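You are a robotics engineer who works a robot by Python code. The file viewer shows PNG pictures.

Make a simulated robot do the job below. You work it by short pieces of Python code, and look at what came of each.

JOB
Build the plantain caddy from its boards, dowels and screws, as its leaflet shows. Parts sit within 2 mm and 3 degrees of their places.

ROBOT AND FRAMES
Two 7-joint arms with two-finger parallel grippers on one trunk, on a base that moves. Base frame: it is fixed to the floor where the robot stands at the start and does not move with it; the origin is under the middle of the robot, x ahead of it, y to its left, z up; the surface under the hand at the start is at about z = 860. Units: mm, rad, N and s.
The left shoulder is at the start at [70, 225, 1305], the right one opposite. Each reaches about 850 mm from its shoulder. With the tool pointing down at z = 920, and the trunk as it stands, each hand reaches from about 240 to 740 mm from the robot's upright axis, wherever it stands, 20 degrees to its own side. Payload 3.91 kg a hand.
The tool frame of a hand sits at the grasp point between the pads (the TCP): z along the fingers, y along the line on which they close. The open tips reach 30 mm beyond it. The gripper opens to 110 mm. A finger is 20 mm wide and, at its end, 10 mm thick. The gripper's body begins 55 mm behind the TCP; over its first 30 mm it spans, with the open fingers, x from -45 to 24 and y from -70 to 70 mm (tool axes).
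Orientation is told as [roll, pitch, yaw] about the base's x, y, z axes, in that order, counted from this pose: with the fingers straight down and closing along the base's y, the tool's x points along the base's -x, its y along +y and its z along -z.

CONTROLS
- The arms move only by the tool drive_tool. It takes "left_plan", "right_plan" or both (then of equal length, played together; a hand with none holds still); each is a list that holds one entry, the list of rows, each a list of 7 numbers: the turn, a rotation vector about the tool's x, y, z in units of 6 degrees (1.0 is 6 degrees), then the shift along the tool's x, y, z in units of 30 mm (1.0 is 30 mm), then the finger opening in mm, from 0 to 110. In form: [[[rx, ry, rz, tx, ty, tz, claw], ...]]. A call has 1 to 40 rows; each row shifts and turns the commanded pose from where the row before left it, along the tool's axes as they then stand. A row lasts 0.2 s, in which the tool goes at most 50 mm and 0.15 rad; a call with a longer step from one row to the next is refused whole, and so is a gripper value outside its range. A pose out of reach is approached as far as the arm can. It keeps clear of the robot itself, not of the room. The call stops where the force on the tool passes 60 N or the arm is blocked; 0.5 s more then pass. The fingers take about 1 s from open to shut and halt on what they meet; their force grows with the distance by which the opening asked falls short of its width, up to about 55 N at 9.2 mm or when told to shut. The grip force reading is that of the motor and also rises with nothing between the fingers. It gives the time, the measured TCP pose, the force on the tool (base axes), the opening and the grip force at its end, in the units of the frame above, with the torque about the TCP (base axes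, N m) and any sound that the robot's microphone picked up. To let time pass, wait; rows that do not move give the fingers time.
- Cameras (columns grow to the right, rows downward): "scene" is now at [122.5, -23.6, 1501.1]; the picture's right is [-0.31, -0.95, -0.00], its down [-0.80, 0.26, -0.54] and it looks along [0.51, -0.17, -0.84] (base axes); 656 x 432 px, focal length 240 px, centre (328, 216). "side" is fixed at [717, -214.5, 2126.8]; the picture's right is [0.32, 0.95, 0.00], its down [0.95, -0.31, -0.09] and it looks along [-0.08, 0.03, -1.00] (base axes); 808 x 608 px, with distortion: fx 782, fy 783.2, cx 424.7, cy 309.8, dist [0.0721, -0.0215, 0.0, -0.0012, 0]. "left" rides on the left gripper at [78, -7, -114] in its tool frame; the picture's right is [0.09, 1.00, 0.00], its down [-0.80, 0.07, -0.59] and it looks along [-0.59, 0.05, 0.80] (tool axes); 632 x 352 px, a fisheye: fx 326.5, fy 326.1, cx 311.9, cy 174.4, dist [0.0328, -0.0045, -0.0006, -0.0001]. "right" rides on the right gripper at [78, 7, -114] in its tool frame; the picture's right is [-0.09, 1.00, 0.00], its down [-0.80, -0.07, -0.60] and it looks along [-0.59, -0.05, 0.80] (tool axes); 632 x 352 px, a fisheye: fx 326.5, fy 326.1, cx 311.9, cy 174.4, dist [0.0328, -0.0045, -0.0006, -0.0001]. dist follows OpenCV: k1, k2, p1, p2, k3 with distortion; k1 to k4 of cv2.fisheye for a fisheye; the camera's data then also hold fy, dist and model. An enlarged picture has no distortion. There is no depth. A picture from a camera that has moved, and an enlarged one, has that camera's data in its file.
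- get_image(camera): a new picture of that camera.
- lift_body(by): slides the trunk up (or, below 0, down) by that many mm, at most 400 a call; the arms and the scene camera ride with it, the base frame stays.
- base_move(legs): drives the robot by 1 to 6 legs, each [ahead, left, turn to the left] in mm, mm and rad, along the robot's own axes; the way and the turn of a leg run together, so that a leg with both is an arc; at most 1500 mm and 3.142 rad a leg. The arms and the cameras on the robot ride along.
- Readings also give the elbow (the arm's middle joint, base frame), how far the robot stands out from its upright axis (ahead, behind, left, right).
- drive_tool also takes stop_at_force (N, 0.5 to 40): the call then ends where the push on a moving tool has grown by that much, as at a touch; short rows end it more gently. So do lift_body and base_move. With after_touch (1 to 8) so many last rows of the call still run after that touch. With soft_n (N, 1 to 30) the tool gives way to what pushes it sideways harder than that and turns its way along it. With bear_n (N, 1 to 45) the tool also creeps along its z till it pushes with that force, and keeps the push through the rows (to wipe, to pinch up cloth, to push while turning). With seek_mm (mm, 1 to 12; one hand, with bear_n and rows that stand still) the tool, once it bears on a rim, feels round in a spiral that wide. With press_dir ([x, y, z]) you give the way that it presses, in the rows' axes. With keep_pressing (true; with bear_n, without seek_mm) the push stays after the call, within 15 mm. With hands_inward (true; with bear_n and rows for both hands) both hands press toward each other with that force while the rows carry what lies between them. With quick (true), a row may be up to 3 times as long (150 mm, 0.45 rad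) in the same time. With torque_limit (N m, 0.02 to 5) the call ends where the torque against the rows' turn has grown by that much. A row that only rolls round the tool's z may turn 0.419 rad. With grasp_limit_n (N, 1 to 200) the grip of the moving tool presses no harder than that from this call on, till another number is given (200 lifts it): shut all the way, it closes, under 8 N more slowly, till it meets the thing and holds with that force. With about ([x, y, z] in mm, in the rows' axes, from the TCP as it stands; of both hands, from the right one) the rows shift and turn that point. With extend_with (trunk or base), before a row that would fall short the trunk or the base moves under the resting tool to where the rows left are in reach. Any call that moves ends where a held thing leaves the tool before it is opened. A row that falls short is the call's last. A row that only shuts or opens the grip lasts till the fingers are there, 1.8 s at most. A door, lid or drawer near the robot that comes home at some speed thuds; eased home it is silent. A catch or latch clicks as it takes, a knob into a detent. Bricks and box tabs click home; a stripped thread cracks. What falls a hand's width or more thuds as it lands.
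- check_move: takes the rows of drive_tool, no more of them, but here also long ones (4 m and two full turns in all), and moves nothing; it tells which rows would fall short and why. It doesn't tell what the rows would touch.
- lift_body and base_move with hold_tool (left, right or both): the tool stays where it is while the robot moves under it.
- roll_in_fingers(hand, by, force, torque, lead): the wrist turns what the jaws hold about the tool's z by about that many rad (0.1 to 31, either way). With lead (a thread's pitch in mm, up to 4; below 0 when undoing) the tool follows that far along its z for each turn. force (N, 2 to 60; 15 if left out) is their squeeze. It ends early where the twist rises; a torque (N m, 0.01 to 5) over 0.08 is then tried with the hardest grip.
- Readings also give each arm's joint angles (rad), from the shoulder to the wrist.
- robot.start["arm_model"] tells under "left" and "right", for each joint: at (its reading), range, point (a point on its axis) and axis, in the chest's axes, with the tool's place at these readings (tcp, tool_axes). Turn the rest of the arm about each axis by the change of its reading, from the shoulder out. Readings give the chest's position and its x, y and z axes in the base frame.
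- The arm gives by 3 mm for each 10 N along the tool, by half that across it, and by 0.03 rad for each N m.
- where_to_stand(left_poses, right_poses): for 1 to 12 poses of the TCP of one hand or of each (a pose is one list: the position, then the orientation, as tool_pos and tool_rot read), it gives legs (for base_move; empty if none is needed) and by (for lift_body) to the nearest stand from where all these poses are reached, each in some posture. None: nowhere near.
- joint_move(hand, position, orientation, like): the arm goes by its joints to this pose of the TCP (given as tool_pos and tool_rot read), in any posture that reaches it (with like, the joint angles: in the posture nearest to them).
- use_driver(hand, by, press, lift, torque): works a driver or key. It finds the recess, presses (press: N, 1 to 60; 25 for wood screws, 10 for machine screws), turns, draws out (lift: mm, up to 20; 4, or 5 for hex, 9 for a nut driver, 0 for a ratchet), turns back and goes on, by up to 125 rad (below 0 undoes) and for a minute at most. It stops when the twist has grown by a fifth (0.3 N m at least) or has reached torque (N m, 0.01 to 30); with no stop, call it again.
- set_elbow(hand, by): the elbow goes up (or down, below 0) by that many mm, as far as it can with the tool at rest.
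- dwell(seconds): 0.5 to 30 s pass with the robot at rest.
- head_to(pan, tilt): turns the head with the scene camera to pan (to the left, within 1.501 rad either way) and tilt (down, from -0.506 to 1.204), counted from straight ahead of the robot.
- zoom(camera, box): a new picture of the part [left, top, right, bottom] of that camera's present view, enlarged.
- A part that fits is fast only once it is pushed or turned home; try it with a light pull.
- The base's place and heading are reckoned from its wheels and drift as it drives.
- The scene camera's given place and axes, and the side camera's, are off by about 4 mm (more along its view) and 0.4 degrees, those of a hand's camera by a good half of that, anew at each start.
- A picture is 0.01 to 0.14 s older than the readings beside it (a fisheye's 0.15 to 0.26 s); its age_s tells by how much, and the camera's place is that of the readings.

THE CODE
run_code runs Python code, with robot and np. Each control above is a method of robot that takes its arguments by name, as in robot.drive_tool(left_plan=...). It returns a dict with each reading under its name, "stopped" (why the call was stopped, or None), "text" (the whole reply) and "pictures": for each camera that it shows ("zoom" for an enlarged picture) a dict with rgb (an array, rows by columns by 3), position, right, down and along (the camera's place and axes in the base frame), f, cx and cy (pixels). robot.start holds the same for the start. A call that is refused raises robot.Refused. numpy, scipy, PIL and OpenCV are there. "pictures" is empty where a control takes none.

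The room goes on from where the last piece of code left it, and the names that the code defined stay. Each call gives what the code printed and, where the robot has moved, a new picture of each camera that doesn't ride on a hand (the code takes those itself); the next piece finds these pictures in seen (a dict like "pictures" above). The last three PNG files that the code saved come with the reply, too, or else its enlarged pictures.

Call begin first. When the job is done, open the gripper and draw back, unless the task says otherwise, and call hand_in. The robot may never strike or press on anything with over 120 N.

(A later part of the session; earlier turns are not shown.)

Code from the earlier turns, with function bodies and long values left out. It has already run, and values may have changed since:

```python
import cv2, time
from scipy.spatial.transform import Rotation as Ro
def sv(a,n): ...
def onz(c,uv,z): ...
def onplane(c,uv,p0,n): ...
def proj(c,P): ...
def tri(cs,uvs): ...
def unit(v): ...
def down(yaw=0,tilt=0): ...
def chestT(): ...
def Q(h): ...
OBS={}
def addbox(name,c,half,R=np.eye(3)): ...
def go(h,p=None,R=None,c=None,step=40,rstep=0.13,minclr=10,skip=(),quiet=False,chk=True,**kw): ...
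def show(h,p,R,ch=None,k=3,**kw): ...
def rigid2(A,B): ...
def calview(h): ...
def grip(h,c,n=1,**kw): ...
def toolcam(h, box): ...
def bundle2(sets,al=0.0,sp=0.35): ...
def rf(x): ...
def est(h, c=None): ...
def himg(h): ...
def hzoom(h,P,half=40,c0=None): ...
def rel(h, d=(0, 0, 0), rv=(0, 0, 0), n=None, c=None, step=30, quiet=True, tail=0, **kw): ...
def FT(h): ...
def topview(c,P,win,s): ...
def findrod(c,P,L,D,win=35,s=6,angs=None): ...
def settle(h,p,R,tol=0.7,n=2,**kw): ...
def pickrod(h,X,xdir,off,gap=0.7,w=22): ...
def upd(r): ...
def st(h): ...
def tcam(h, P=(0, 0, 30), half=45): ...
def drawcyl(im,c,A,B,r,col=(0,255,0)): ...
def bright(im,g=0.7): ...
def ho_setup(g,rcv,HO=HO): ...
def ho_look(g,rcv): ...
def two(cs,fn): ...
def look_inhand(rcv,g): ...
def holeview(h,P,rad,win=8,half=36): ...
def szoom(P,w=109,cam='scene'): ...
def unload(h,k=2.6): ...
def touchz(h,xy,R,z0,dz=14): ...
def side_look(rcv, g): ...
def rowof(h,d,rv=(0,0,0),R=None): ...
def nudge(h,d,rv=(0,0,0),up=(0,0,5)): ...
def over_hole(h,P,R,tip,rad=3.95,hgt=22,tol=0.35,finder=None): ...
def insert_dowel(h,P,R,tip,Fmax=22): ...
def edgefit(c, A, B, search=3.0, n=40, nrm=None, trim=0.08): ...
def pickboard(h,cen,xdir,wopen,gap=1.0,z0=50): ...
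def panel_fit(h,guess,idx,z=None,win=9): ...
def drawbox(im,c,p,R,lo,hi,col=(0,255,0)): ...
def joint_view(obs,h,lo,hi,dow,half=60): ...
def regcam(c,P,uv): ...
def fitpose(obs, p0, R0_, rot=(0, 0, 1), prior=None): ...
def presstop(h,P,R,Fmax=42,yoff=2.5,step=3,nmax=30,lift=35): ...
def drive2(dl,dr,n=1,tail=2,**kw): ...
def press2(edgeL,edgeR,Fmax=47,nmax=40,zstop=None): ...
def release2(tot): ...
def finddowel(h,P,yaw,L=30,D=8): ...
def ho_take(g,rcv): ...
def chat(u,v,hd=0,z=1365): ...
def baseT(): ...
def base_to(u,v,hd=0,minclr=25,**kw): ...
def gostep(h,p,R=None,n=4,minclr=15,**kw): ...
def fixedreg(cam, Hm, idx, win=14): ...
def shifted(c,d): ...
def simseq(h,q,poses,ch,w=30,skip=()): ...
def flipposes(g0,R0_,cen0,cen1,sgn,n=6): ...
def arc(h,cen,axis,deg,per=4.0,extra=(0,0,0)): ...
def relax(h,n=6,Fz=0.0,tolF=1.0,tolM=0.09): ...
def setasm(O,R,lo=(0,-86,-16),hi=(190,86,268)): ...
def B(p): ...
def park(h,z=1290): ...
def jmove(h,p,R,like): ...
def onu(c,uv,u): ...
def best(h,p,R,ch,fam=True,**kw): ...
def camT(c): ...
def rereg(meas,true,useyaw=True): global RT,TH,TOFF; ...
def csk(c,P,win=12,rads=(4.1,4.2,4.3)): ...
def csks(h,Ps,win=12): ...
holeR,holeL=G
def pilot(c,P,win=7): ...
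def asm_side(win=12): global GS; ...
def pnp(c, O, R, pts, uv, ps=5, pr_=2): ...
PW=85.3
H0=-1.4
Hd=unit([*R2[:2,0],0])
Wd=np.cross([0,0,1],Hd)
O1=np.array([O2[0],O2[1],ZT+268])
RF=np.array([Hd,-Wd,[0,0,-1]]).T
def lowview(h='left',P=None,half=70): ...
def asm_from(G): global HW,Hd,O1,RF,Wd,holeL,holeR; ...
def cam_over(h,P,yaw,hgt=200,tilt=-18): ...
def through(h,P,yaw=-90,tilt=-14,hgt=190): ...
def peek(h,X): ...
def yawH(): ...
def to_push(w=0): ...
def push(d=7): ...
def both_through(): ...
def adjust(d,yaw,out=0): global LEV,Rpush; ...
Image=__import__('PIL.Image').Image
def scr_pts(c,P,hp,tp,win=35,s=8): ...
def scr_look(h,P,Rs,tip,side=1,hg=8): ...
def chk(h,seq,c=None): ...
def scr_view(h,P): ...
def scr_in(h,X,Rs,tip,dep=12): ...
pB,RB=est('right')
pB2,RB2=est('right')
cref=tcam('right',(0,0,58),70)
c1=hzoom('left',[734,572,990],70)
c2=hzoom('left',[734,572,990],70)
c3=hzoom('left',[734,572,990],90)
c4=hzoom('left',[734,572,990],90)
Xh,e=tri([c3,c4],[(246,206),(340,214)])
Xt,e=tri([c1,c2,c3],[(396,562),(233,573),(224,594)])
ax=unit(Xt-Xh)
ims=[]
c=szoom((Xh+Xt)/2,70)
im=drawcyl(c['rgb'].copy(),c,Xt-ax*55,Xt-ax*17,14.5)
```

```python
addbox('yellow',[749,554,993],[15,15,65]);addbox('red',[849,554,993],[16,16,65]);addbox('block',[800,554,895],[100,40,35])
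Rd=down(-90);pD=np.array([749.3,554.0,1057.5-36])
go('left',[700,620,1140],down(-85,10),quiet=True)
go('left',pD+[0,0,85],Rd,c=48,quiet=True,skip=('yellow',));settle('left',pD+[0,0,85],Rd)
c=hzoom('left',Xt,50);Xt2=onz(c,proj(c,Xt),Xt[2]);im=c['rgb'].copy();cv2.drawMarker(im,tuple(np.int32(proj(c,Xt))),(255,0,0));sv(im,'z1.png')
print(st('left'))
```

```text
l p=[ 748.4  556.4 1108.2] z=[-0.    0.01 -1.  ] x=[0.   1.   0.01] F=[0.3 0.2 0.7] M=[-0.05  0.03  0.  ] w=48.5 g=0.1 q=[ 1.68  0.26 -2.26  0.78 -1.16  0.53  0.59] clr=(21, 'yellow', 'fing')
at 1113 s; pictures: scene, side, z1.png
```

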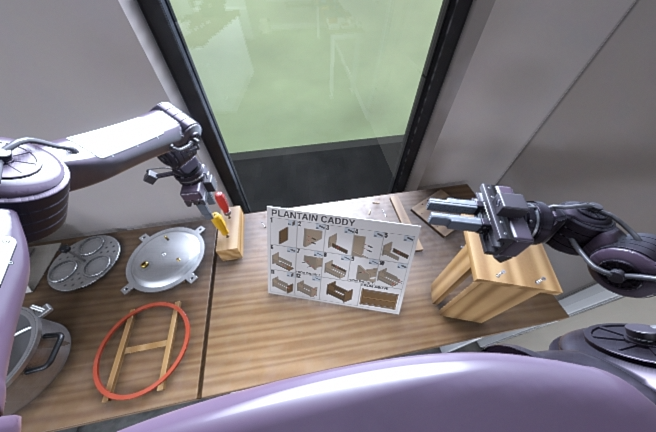

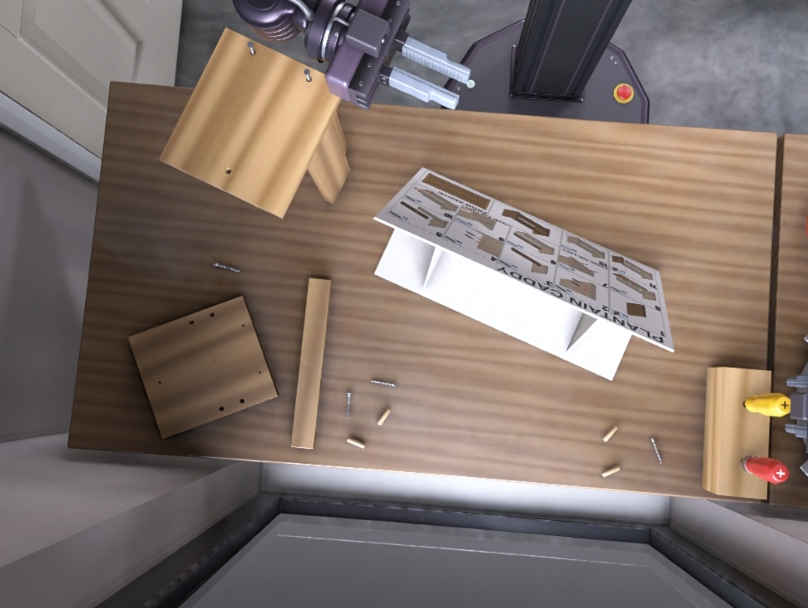

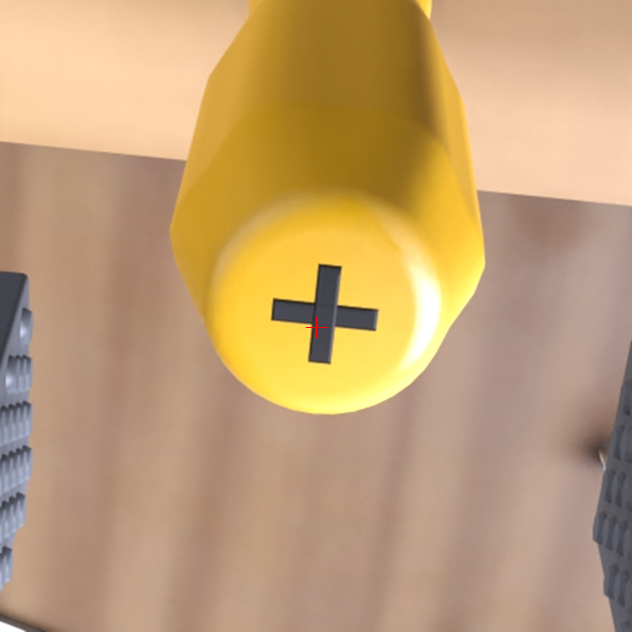

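```python
Xt2=onz(c,(325,314),1057.5);print(Xt2)
pD=np.array([Xt2[0]+1.5,(Xt2[1]*2+553.85)/3,1057.5-36])
pe,Re=est('left');rel('left',pD+[0,0,30]-pe,np.rad2deg(Ro.from_matrix(Rd@Re.T).as_rotvec()),n=6,tail=2,stop_at_force=4)
pe,Re=est('left');print(pe-pD);r=rel('left',pD-pe,n=8,tail=2,stop_at_force=4);pe,Re=est('left');print(pe-pD,Re[:,2],r['stopped'])
grip('left',0,4);print(st('left'))
ca=tcam('left',(0,0,30),110);sv(ca['rgb'],'z1.png')
```

```text
[ 747.96  555.25 1057.5 ]
[ 0.86  0.04 29.9 ]
[-0.9  -0.65  0.74] [-0.  0. -1.] None
l p=[ 748.4  553.7 1023.3] z=[-0.  0. -1.] x=[-0.01  1.    0.  ] F=[ 0.4  0.  -0.1] M=[ 0.01 -0.11 -0.01] w=30.7 g=54.6 q=[ 1.47  0.16 -2.29  0.54 -1.04  0.54  0.57] clr=(-2, 'yellow', 'fing')
at 1120 s; pictures: scene, side, z1.png
```

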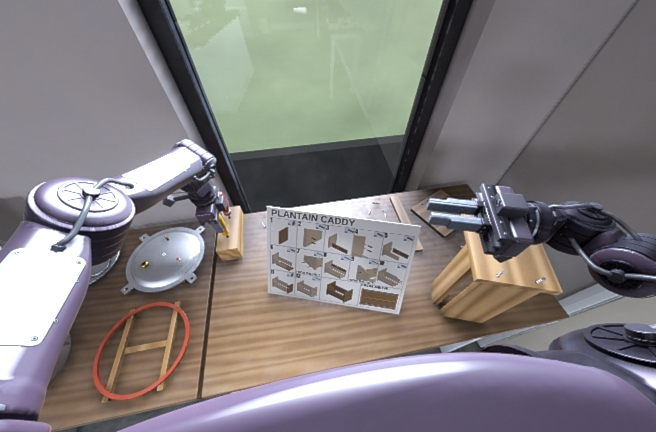

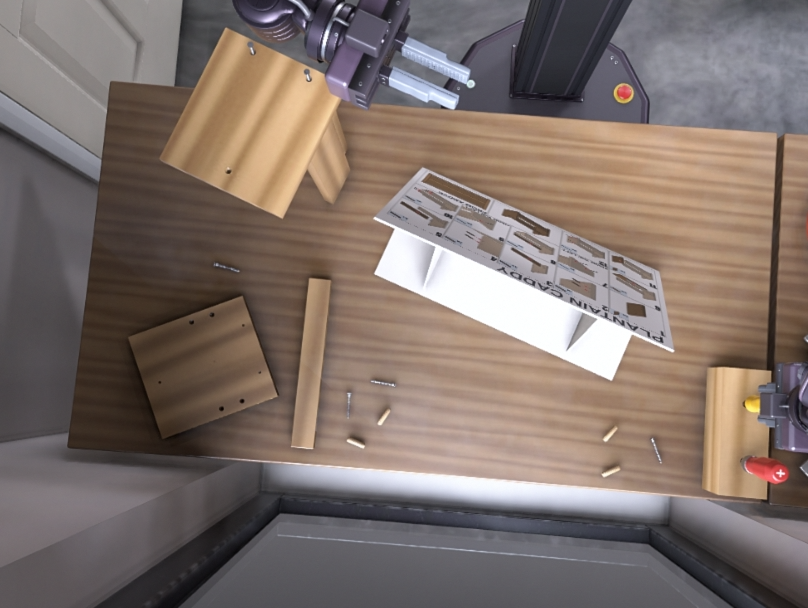

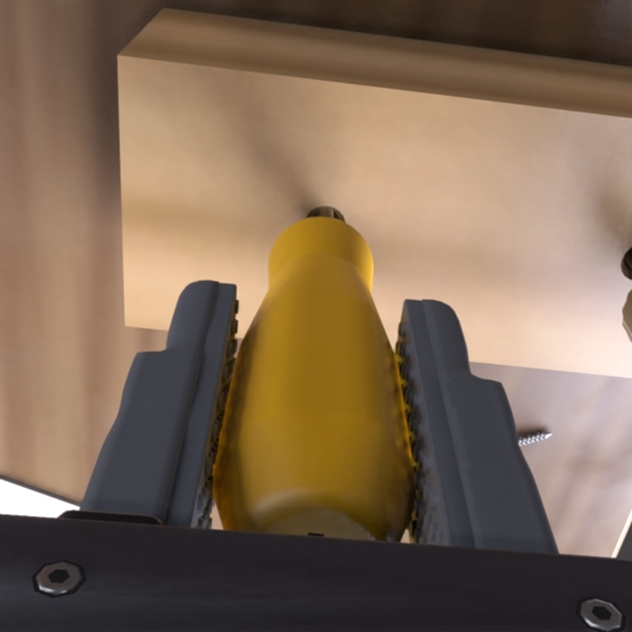

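```python
pDg,RDg=est('left');print(pDg)
r=rel('left',[0,0,40],n=10,tail=2,stop_at_force=6);print(FT('left'),r['stopped'])
r=rel('left',[0,0,70],n=10,tail=2,stop_at_force=6);print(st('left'))
ca=tcam('left',(0,0,140),40);p,R=est('left')
cs=szoom(p+R@[0,0,130],45)
sv(ca['rgb'],'z1.png');sv(cs['rgb'],'z2.png')
```

```text
[ 748.62  553.76 1022.79]
[ 0.76 -0.   -0.47] None
l p=[ 748.5  555.7 1132.4] z=[-0.  0. -1.] x=[-0.01  1.    0.  ] F=[-0.1  0.2 -0.7] M=[0.02 0.01 0.02] w=30.7 g=54.8 q=[ 1.71  0.28 -2.19  0.78 -1.24  0.5   0.55] clr=(47, 'yellow', 'fing')
at 1126 s; pictures: scene, side, z1.png, z2.png
```

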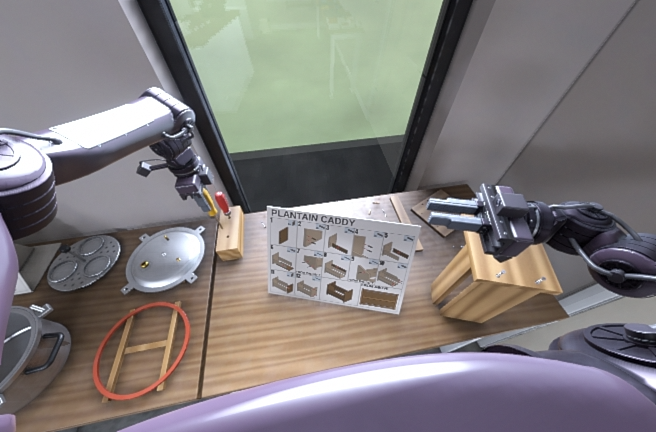

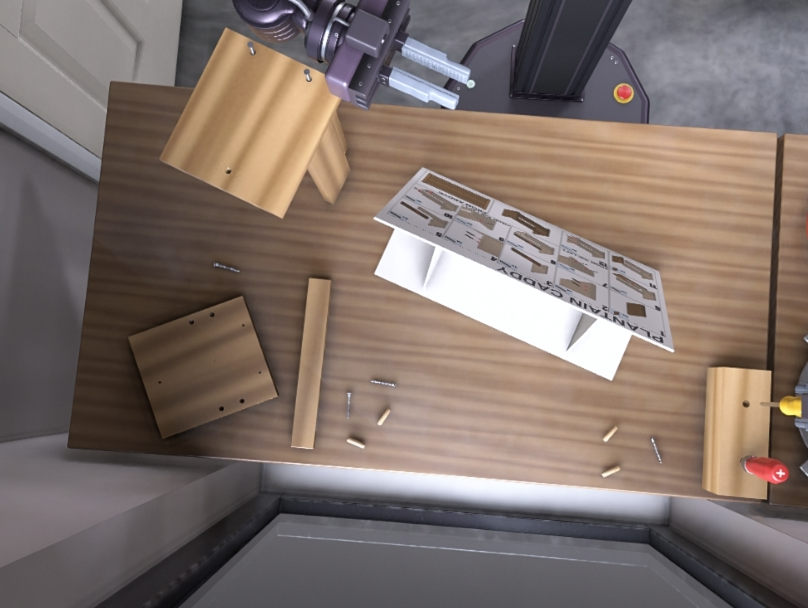

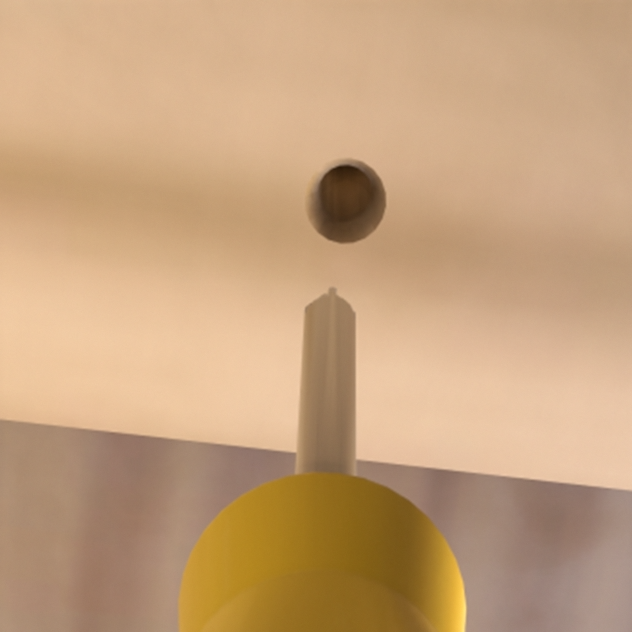

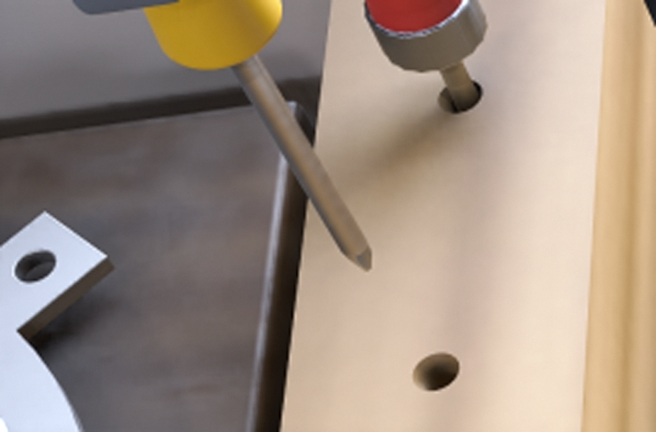

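```python
tipD=onplane(ca,(333,288.5),[0,0,162.7],[0,0,1]);print('tip',tipD)
print('scene pred',proj(cs,p+R@tipD),'seen (368,269); hole pred',proj(cs,Xh),'seen (436,372)')
holeBlk_cam=ca  # reference view for putting it back
del OBS['yellow']
print(chk('left',[([640,560,1250],down(-100)),([520,520,1345],down(-120))]))
print(simseq('left',Q('left'),[([640,560,1250],down(-100)),([520,520,1345],down(-120))],chestT()))
Image.new('RGB',(8,8)).save('z0.png')
```

```text
tip [ -1.72   2.2  162.7 ]
scene pred [385.55 289.87] seen (368,269); hole pred [439.79 381.17] seen (436,372)
(9, 'every row is in reach')
(array([ 2.55,  0.73, -2.18,  2.  , -1.39,  0.66,  0.59]), np.float64(0.0), (105, 'red', 'fing'), np.float64(0.07))
at 1126 s; pictures: scene, side, z0.png
```

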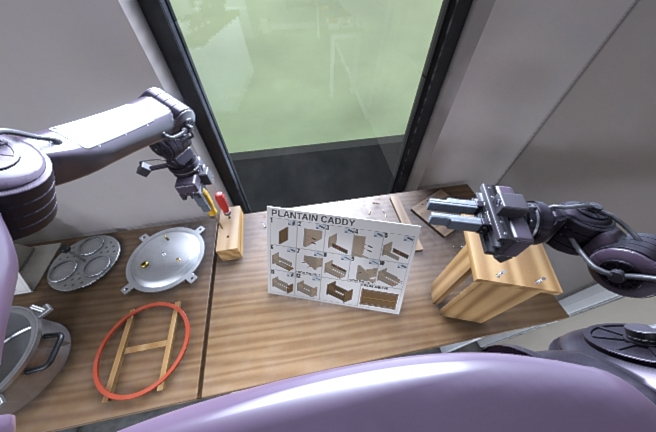

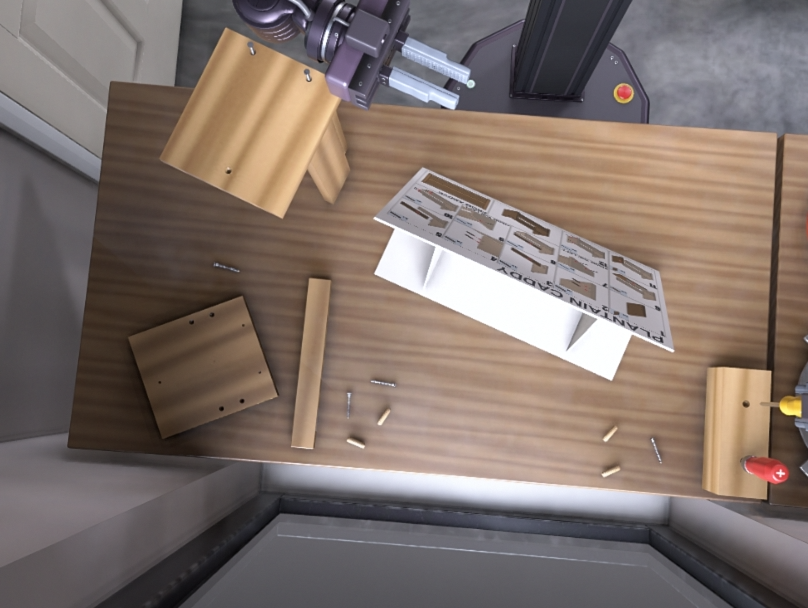

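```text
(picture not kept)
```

```python
for p_,R_ in [([640,560,1250],down(-100)),([520,540,1345],down(-120))]: go('left',p_,R_,quiet=True)
print(st('left'))
BLK=dict(base=baseT(),hole=Xh.copy(),pD=pDg.copy(),R=RDg.copy())
base_to(0,200,0)
base_to(0,10,-25)
print(st('left'));print(st('right'))
c=szoom(O1+[0,0,16]+80*Hd,200);im=c['rgb'].copy();drawbox(im,c,O1,RF,[H0,-PW,-16],[189,PW,0]);sv(im,'z1.png')
```

```text
l p=[ 518.3  539.1 1345.4] z=[ 0.  0. -1.] x=[0.49 0.87 0.  ] F=[-0.5 -0.  -1.3] M=[-0.02  0.   -0.01] w=30.7 g=55.4 q=[ 2.6   0.77 -2.24  2.02 -1.39  0.67  0.55] clr=(274, 'leaf', 'fing')
base [ -0.9 199.7   0.2] (56, 'asm', 'cam', 'right') None
base [  3.3  10.  -24.4] (67, 'asm', 'cam', 'right') None
l p=[ 472.7   30.3 1345.4] z=[-0.    0.01 -1.  ] x=[0.81 0.58 0.  ] F=[ 0.4 -0.8 -1. ] M=[0.01 0.02 0.  ] w=30.7 g=55.1 q=[ 2.6   0.76 -2.24  2.02 -1.4   0.67  0.55] clr=(178, 'asm', 'fing')
r p=[ 196.8 -366.8 1328.4] z=[ 0.71  0.7  -0.01] x=[-0.   -0.01 -1.  ] F=[-0.4 -0.6 -0.7] M=[0.02 0.01 0.  ] w=19.4 g=0.1 q=[ 0.59  2.11 -1.37  2.32  0.66  0.98  1.4 ] clr=(97, 'wall', 'wrist')
at 1134 s; pictures: scene, side, z1.png
```

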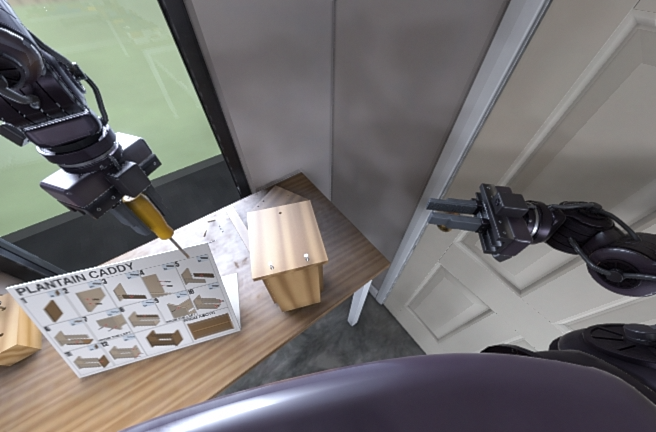

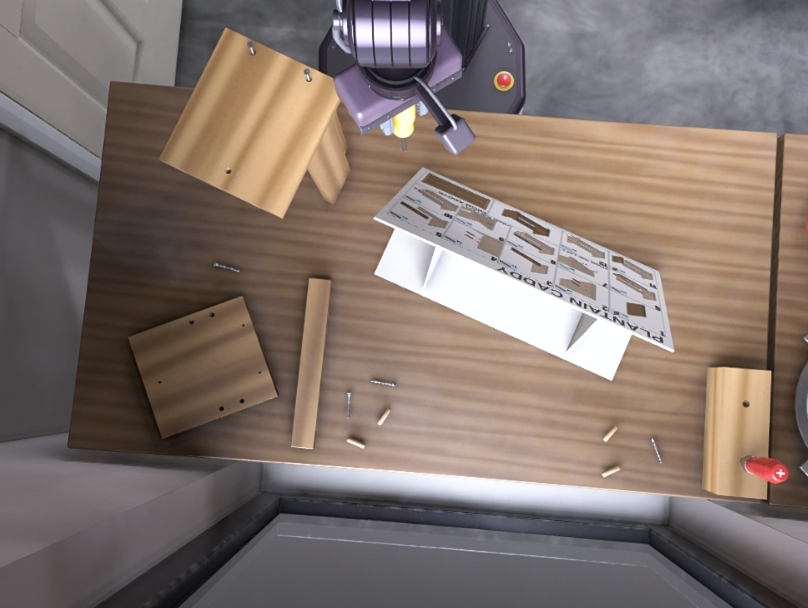

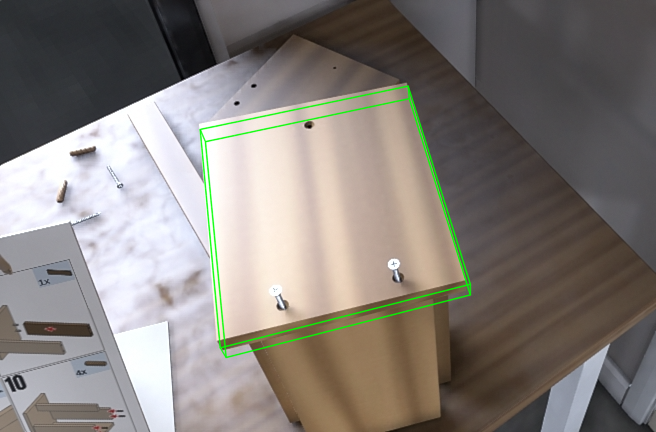

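```python
Rv=down(-200)
print(chk('left',[([400,-110,1360],Rv)]))
go('left',[400,-110,1360],Rv)
P6=O1+165.2*Hd+[0,0,16]
c0=himg('left');sv(c0['rgb'],'z2.png')
cL=hzoom('left',holeL+[0,0,12],22,c0);cR=hzoom('left',holeR+[0,0,12],22,c0);c6=hzoom('left',P6,22,c0)
X6,r,sc,im=csk(c6,P6,12);print(X6,r,sc,P6)
sv(np.hstack([cL['rgb'],cR['rgb'],c6['rgb']]),'z1.png')
```

```text
(8, 'every row is in reach')
l p=[ 401.6 -107.5 1358.7] z=[-0. -0. -1.] x=[ 0.94 -0.34  0.  ] F=[-0.6  0.4 -0.7] M=[ 0.01  0.   -0.01] w=30.7 g=55.5 q=[ 2.54  0.36 -2.05  1.92 -1.18  0.8   0.01] clr=(162, 'asm', 'fing')
[ 514.74 -182.43 1144.1 ] 4.1 0.0 [ 502.74 -194.43 1144.1 ]
at 1137 s; pictures: scene, side, z2.png, z1.png
```

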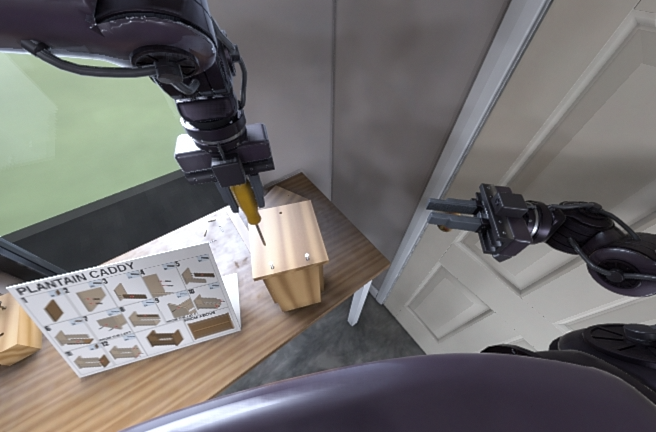

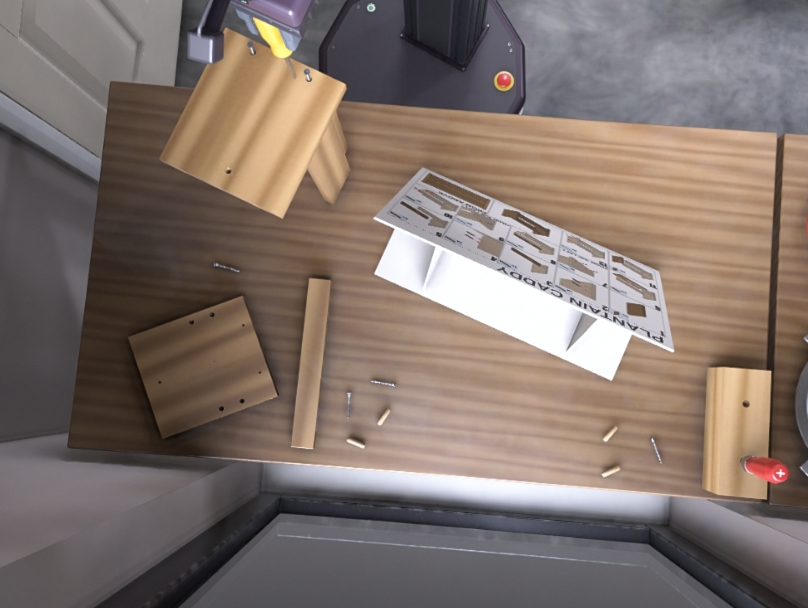

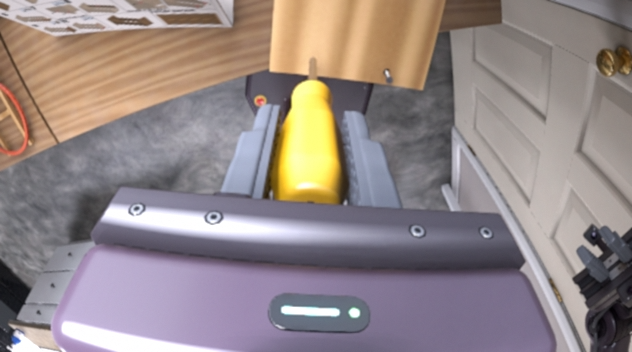

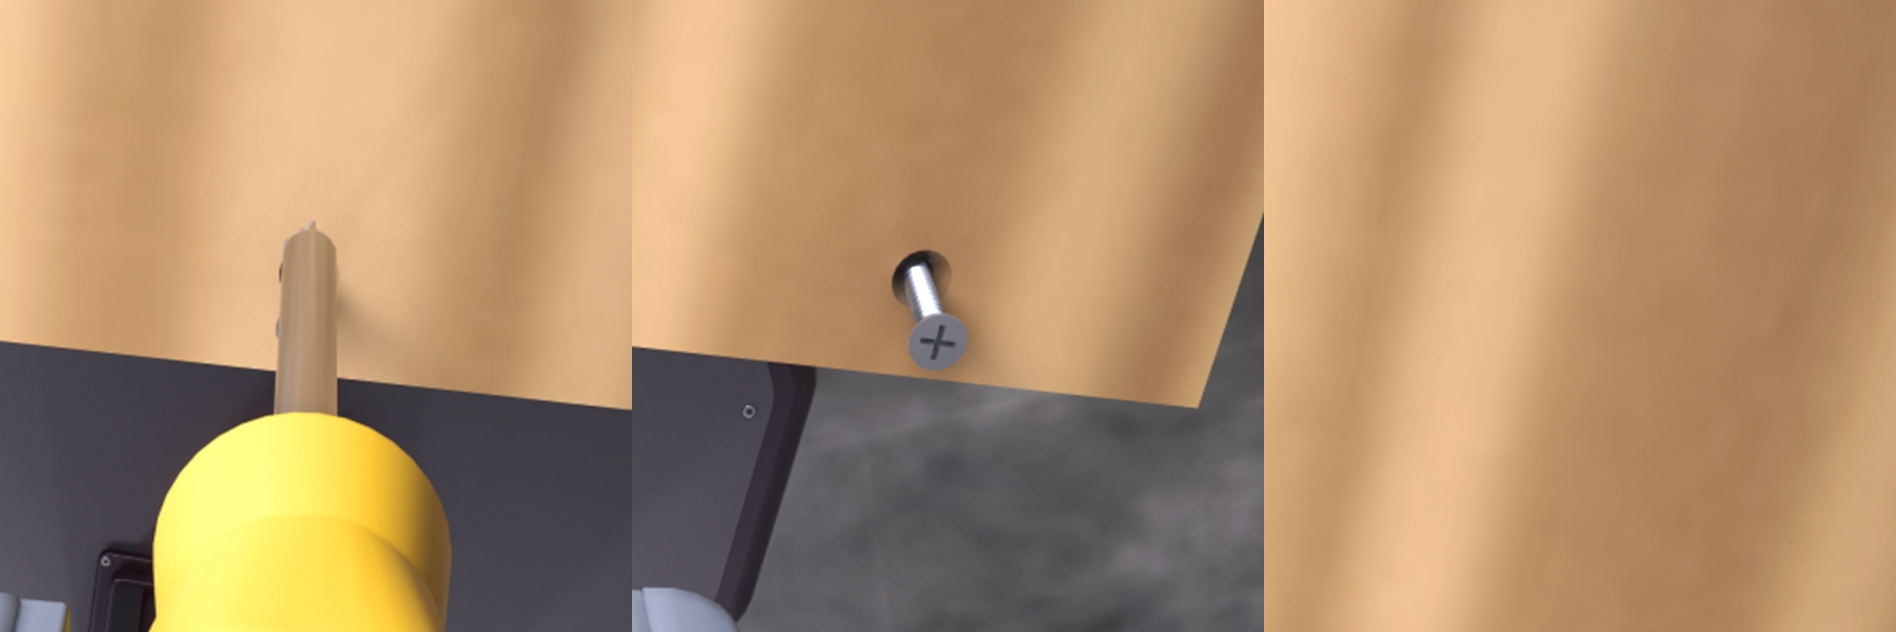

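```python
rel('left',-42*Wd+[0,0,-10],tail=3)
c0=himg('left')
cL=hzoom('left',holeL+[0,0,12],15,c0);cR=hzoom('left',holeR+[0,0,12],15,c0)
XL_,r1,s1,i1=csk(cL,holeL,12);XR_,r2,s2,i2=csk(cR,holeR,12);print(XL_,XR_,r1,r2,s1,s2,np.linalg.norm(XL_-XR_))
sv(np.hstack([cL['rgb'],cR['rgb']]),'z1.png');sv(np.hstack([i1,i2]),'z2.png')
```

```text
[ 375.59 -104.6  1144.1 ] [ 347.17 -179.79 1144.1 ] 4.2 4.2 4.238073825836182 3.8701212406158447 80.38061215448096
at 1138 s; pictures: scene, side, z1.png, z2.png
```

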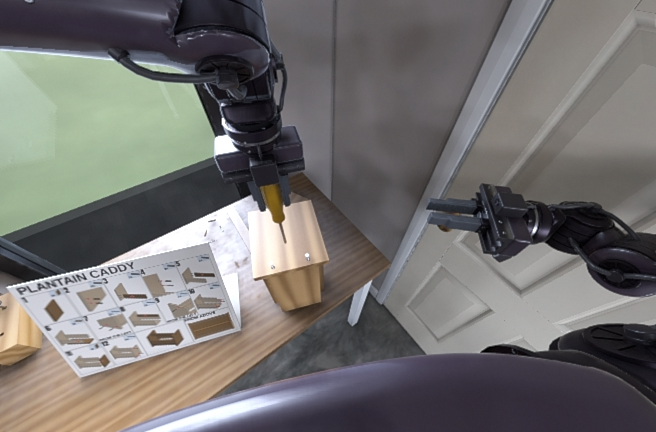

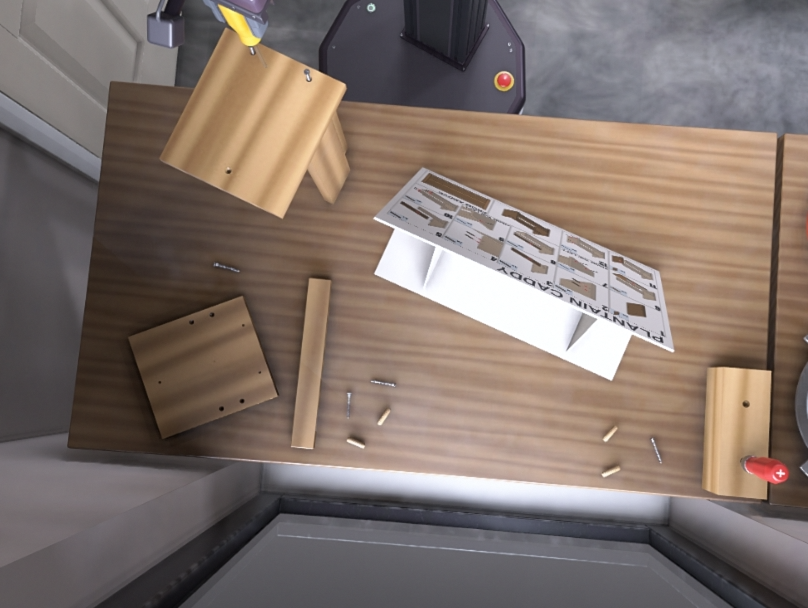

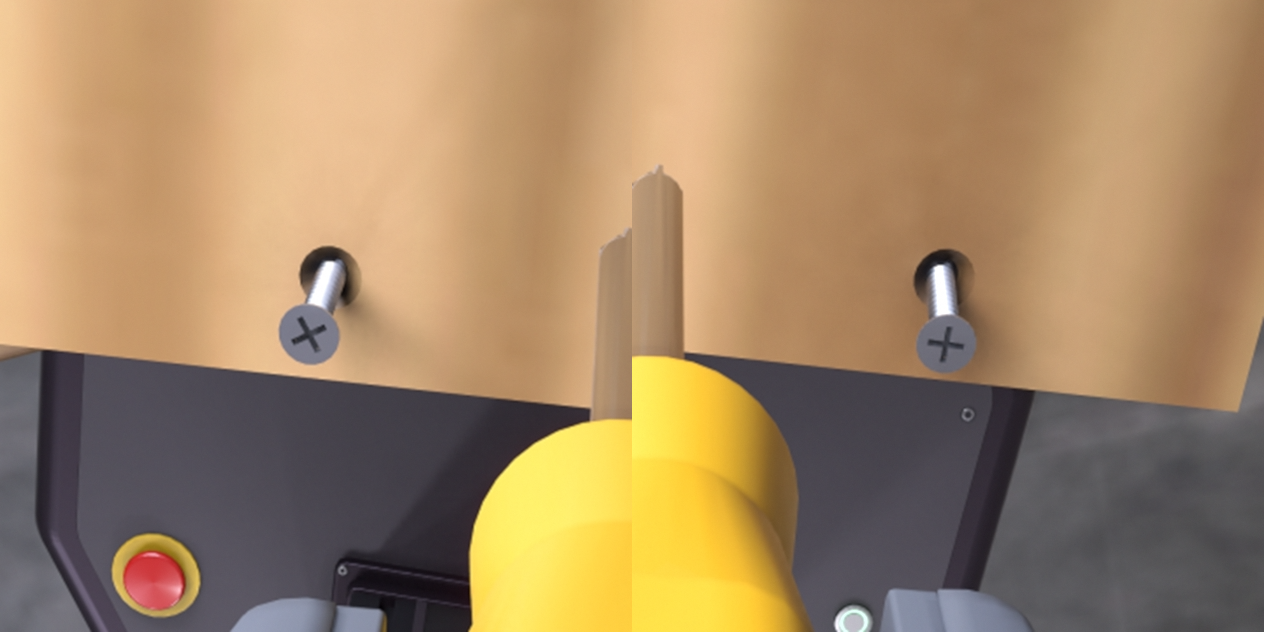

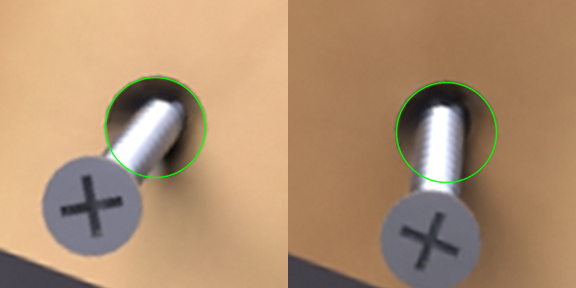

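```python
dr=((XL_+XR_)/2-(holeL+holeR)/2)*[1,1,0];print(dr)
asm_from(np.array([XR_,XL_]));setasm(O1,RF,lo=(-2,-86,-42))
ps=[([275,-320,1200],RB),(pB2+dr-RB[:,2]*25,RB)]
print(simseq('right',Q('right'),ps,chestT(),w=20),chk('right',ps))
go('right',*ps[0])
p,R=est('left');cr=hzoom('right',p+R@tipD,20);ca=tcam('left',tipD,15)
im=cr['rgb'].copy();cv2.drawMarker(im,tuple(np.int32(proj(cr,p+R@tipD))),(255,0,0))
for P in(holeL,holeR): cv2.drawMarker(im,tuple(np.int32(proj(cr,P+[0,0,22.5]))),(0,255,0))
i2=ca['rgb'].copy();cv2.drawMarker(i2,tuple(np.int32(proj(ca,tipD))),(255,0,0))
sv(np.hstack([im,i2]),'z1.png')
```

```text
[ 1.21 -1.04  0.  ]
(array([ 0.6 ,  0.91, -1.33,  1.35, -0.48,  1.13,  0.35]), np.float64(0.0), (26, 'asm', 'fing'), np.float64(0.66)) (9, 'every row is in reach')
r p=[ 275.3 -322.2 1199.7] z=[ 0.36  0.93 -0.01] x=[ 0.   -0.01 -1.  ] F=[-0.4 -0.5  0.5] M=[-0.01 -0.03  0.  ] w=19.4 g=0.0 q=[ 0.52  1.38 -1.03  1.87 -0.33  1.13  0.75] clr=(69, 'wall', 'upper')
at 1139 s; pictures: scene, side, z1.png
```

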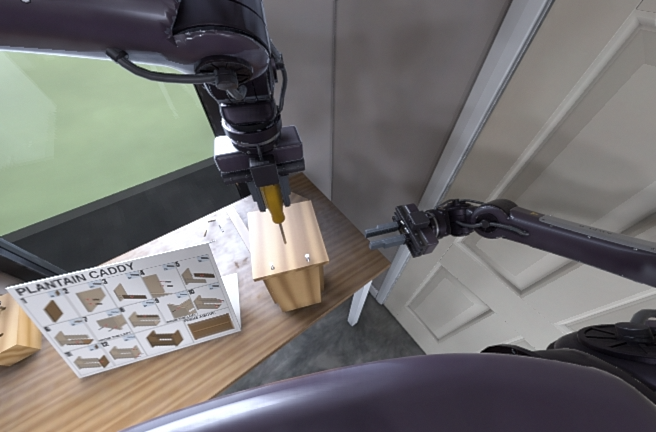

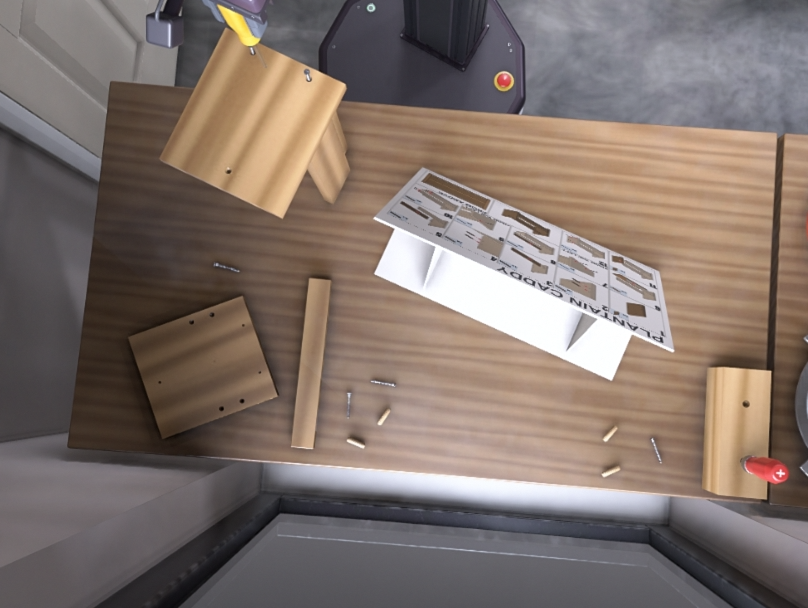

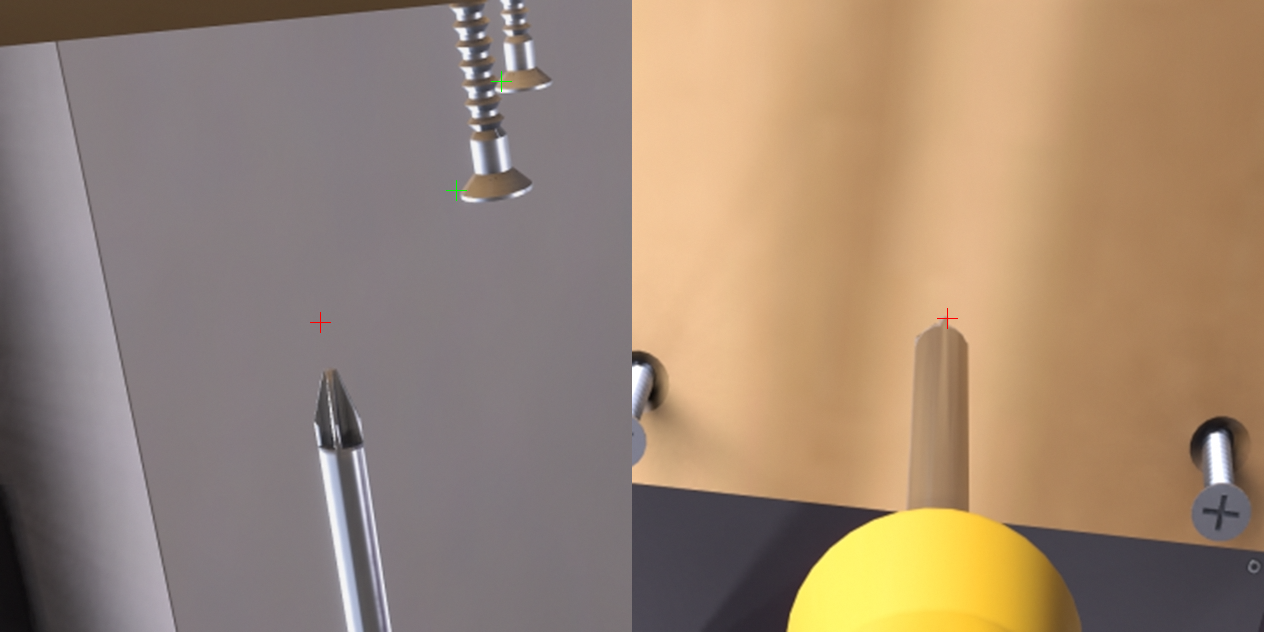

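```python
tipD=onplane(ca,(315,319),[0,0,156.7],[0,0,1]);print(tipD)
go('right',*ps[1],quiet=True)
settle('right',pB2+dr-RB[:,2]*8,RB2);settle('right',pB2+dr,RB2);print(st('right'))
cn=tcam('right',(0,0,58),70)
def edges_at(c,rows=(60,200,330),rng_=(60,450)):
    g=cv2.GaussianBlur(c['rgb'].astype(np.float32),(0,0),1.2);out=[]
    for r in rows:
        pr=np.linalg.norm(np.gradient(g[r-3:r+4].mean(0),axis=0),axis=1)
        from scipy.signal import find_peaks
        pk,_=find_peaks(pr,height=2.5);out.append([(int(k),int(pr[k])) for k in pk if rng_[0]<k<rng_[1]])
    return out
for a,b in zip(edges_at(cref),edges_at(cn)): print(a,'\n',b,'\n')
sv(np.hstack([bright(cref['rgb']),bright(cn['rgb'])]),'z1.png')
```

```text
[ -0.08   1.95 156.7 ]
r p=[ 319.1 -251.6 1026.9] z=[ 0.36  0.93 -0.01] x=[ 0.   -0.01 -1.  ] F=[ 0.1 -0.1  0. ] M=[-0.    0.01  0.  ] w=19.4 g=0.0 q=[ 0.6   0.9  -1.35  1.41 -0.4   1.07  0.41] clr=(0, 'asm', 'fing')
[(69, 19), (196, 22), (204, 29), (224, 41), (229, 6), (351, 16), (356, 10)] 
 [(192, 25), (201, 13), (211, 34), (216, 5), (336, 15), (344, 3), (346, 5), (349, 3), (352, 4)] 

[(64, 14), (68, 5), (95, 18), (215, 19), (222, 30), (243, 42), (247, 4), (362, 17)] 
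 [(85, 15), (212, 27), (220, 14), (230, 39), (235, 4), (348, 17), (355, 4), (357, 4), (363, 5)] 

[(95, 4), (101, 3), (108, 2), (120, 17), (233, 16), (240, 29), (256, 7), (259, 48), (264, 4), (372, 17)] 
 [(92, 2), (110, 15), (229, 29), (237, 12), (244, 8), (248, 44), (252, 3), (360, 20), (365, 5), (368, 4), (373, 6)]
at 1144 s; pictures: scene, side, z1.png
```

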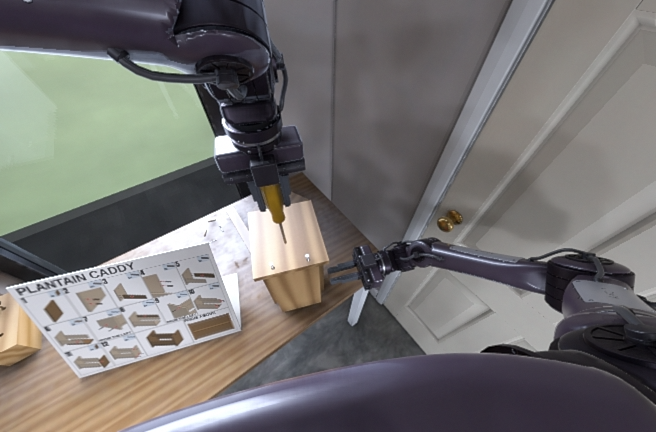

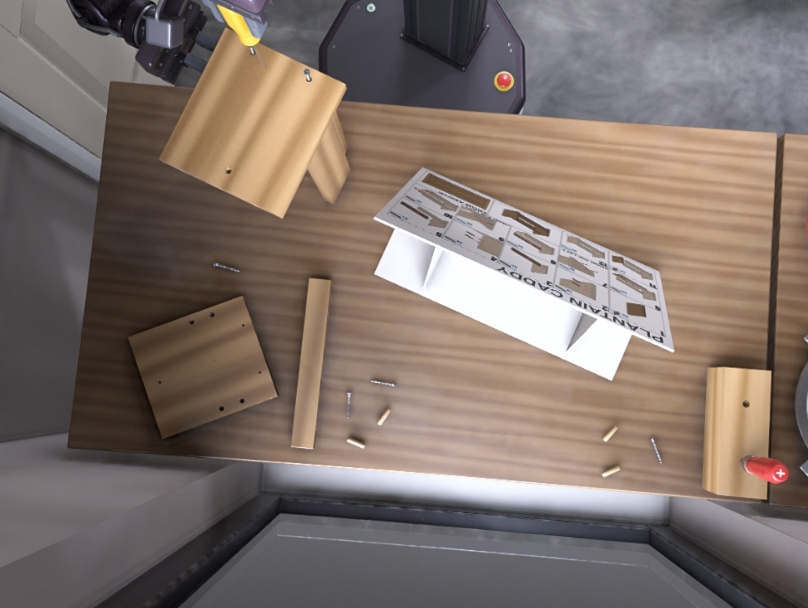

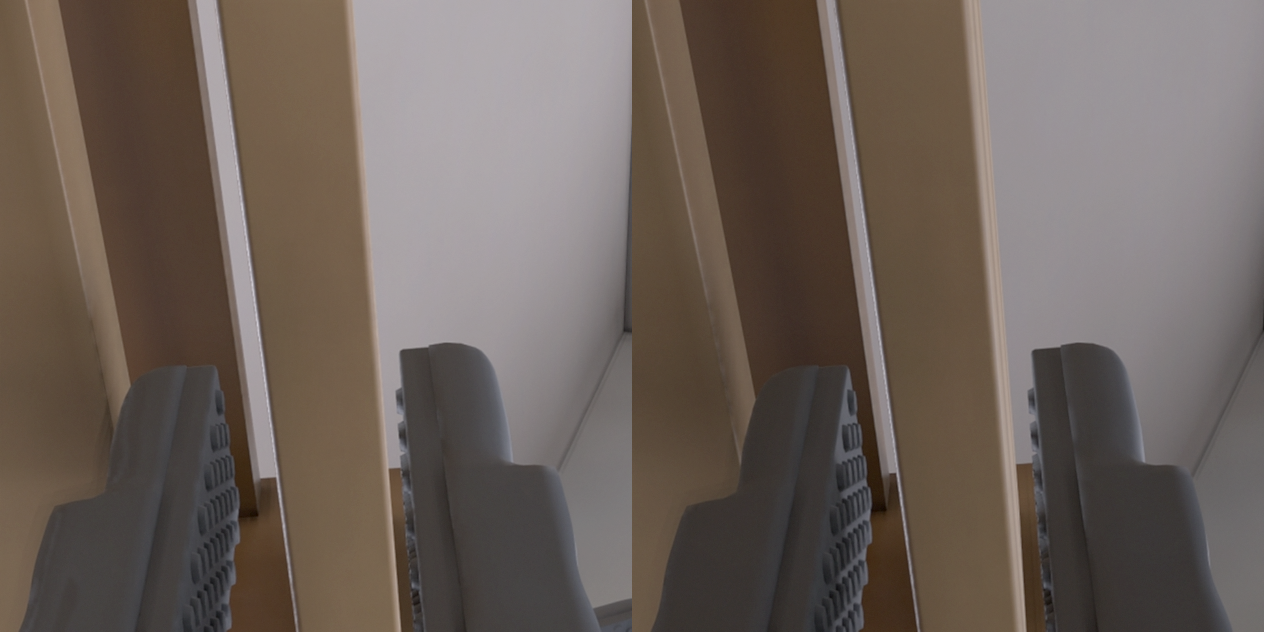

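```python
def ytool(c,uv,z): return onplane(c,uv,[0,0,z],[0,0,1])
for c,E in((cref,[(224,351,60),(243,362,200),(259,372,330)]),(cn,[(211,337,60),(230,349,200),(248,360,330)])):
    for a,b,r in E:
        A_,B_=ytool(c,(a,r),56),ytool(c,(b,r),56);print(A_,B_,'w',B_[1]-A_[1],'mid',(A_[1]+B_[1])/2)
print('rail',ytool(cn,(85,200),52.5),ytool(cn,(110,330),52.5),ytool(cref,(120,330),52.5))
print('far rail',ytool(cn,(229,330),199),ytool(cref,(233,330),199))
Image.new('RGB',(8,8)).save('z0.png')
```

```text
[36.43 -7.63 56.  ] [35.1   7.34 56.  ] w 14.964715040196058 mid -0.14538678003569627
[19.64 -7.51 56.  ] [18.33  7.37 56.  ] w 14.87973174154677 mid -0.06656223057165667
[ 2.13 -7.6  56.  ] [ 0.8   7.38 56.  ] w 14.98029633501254 mid -0.10729946329475304
[36.6  -9.13 56.  ] [35.28  5.72 56.  ] w 14.848447202761953 mid -1.7089649290423932
[19.82 -9.11 56.  ] [18.51  5.78 56.  ] w 14.881531756885025 mid -1.6651503951269349
[ 2.3  -9.03 56.  ] [ 0.98  5.82 56.  ] w 14.84980662224985 mid -1.6051744965227734
rail [ 22.57 -26.5   52.5 ] [  5.42 -26.58  52.5 ] [  5.27 -25.31  52.5 ]
far rail [-59.9  -28.53 199.  ] [-60.06 -27.6  199.  ]
at 1144 s; pictures: z0.png
```

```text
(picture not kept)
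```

```python
grip('right',18.5,2)
R=est('right')[1]
rel('right',R[:,2]*25-R[:,1]*1.3,n=12,tail=3,stop_at_force=2.5)
def board_mid(zedge):
    c=tcam('right',(20,0,zedge),60);g=cv2.GaussianBlur(c['rgb'].astype(np.float32),(0,0),1.0);ys=np.arange(-14,14,0.05);out=[]
    from scipy.ndimage import map_coordinates as mc
    for x in(20,30):
        uv=proj(c,np.c_[np.full_like(ys,x),ys,np.full_like(ys,zedge)]);pr=np.array([mc(g[...,k],[uv[:,1],uv[:,0]],order=1) for k in range(3)]).T
        d=np.linalg.norm(np.gradient(pr,axis=0),axis=1);a=ys[(d*(np.abs(ys+7.6)<2.6)).argmax()];b=ys[(d*(np.abs(ys-7.6)<2.6)).argmax()];out.append((round(a,2),round(b,2),round((a+b)/2,2)))
    im=bright(c['rgb'])
    for a in out[0][:2]: cv2.drawMarker(im,tuple(np.int32(proj(c,[20,a,zedge]))),(0,255,0))
    sv(im,'z1.png');print(np.array(out));return out
board_mid(31);print(st('right'))
```

```text
[[-7.65  7.25 -0.2 ]
 [-7.6   7.2  -0.2 ]]
r p=[ 328.6 -228.3 1029.3] z=[ 0.36  0.93 -0.02] x=[ 0.   -0.02 -1.  ] F=[-0.1 -0.   0.1] M=[-0.01 -0.01  0.  ] w=18.9 g=0.1 q=[ 0.59  0.86 -1.34  1.43 -0.39  1.01  0.42] clr=(-26, 'asm', 'fing')
at 1148 s; pictures: scene, side, z1.png
```

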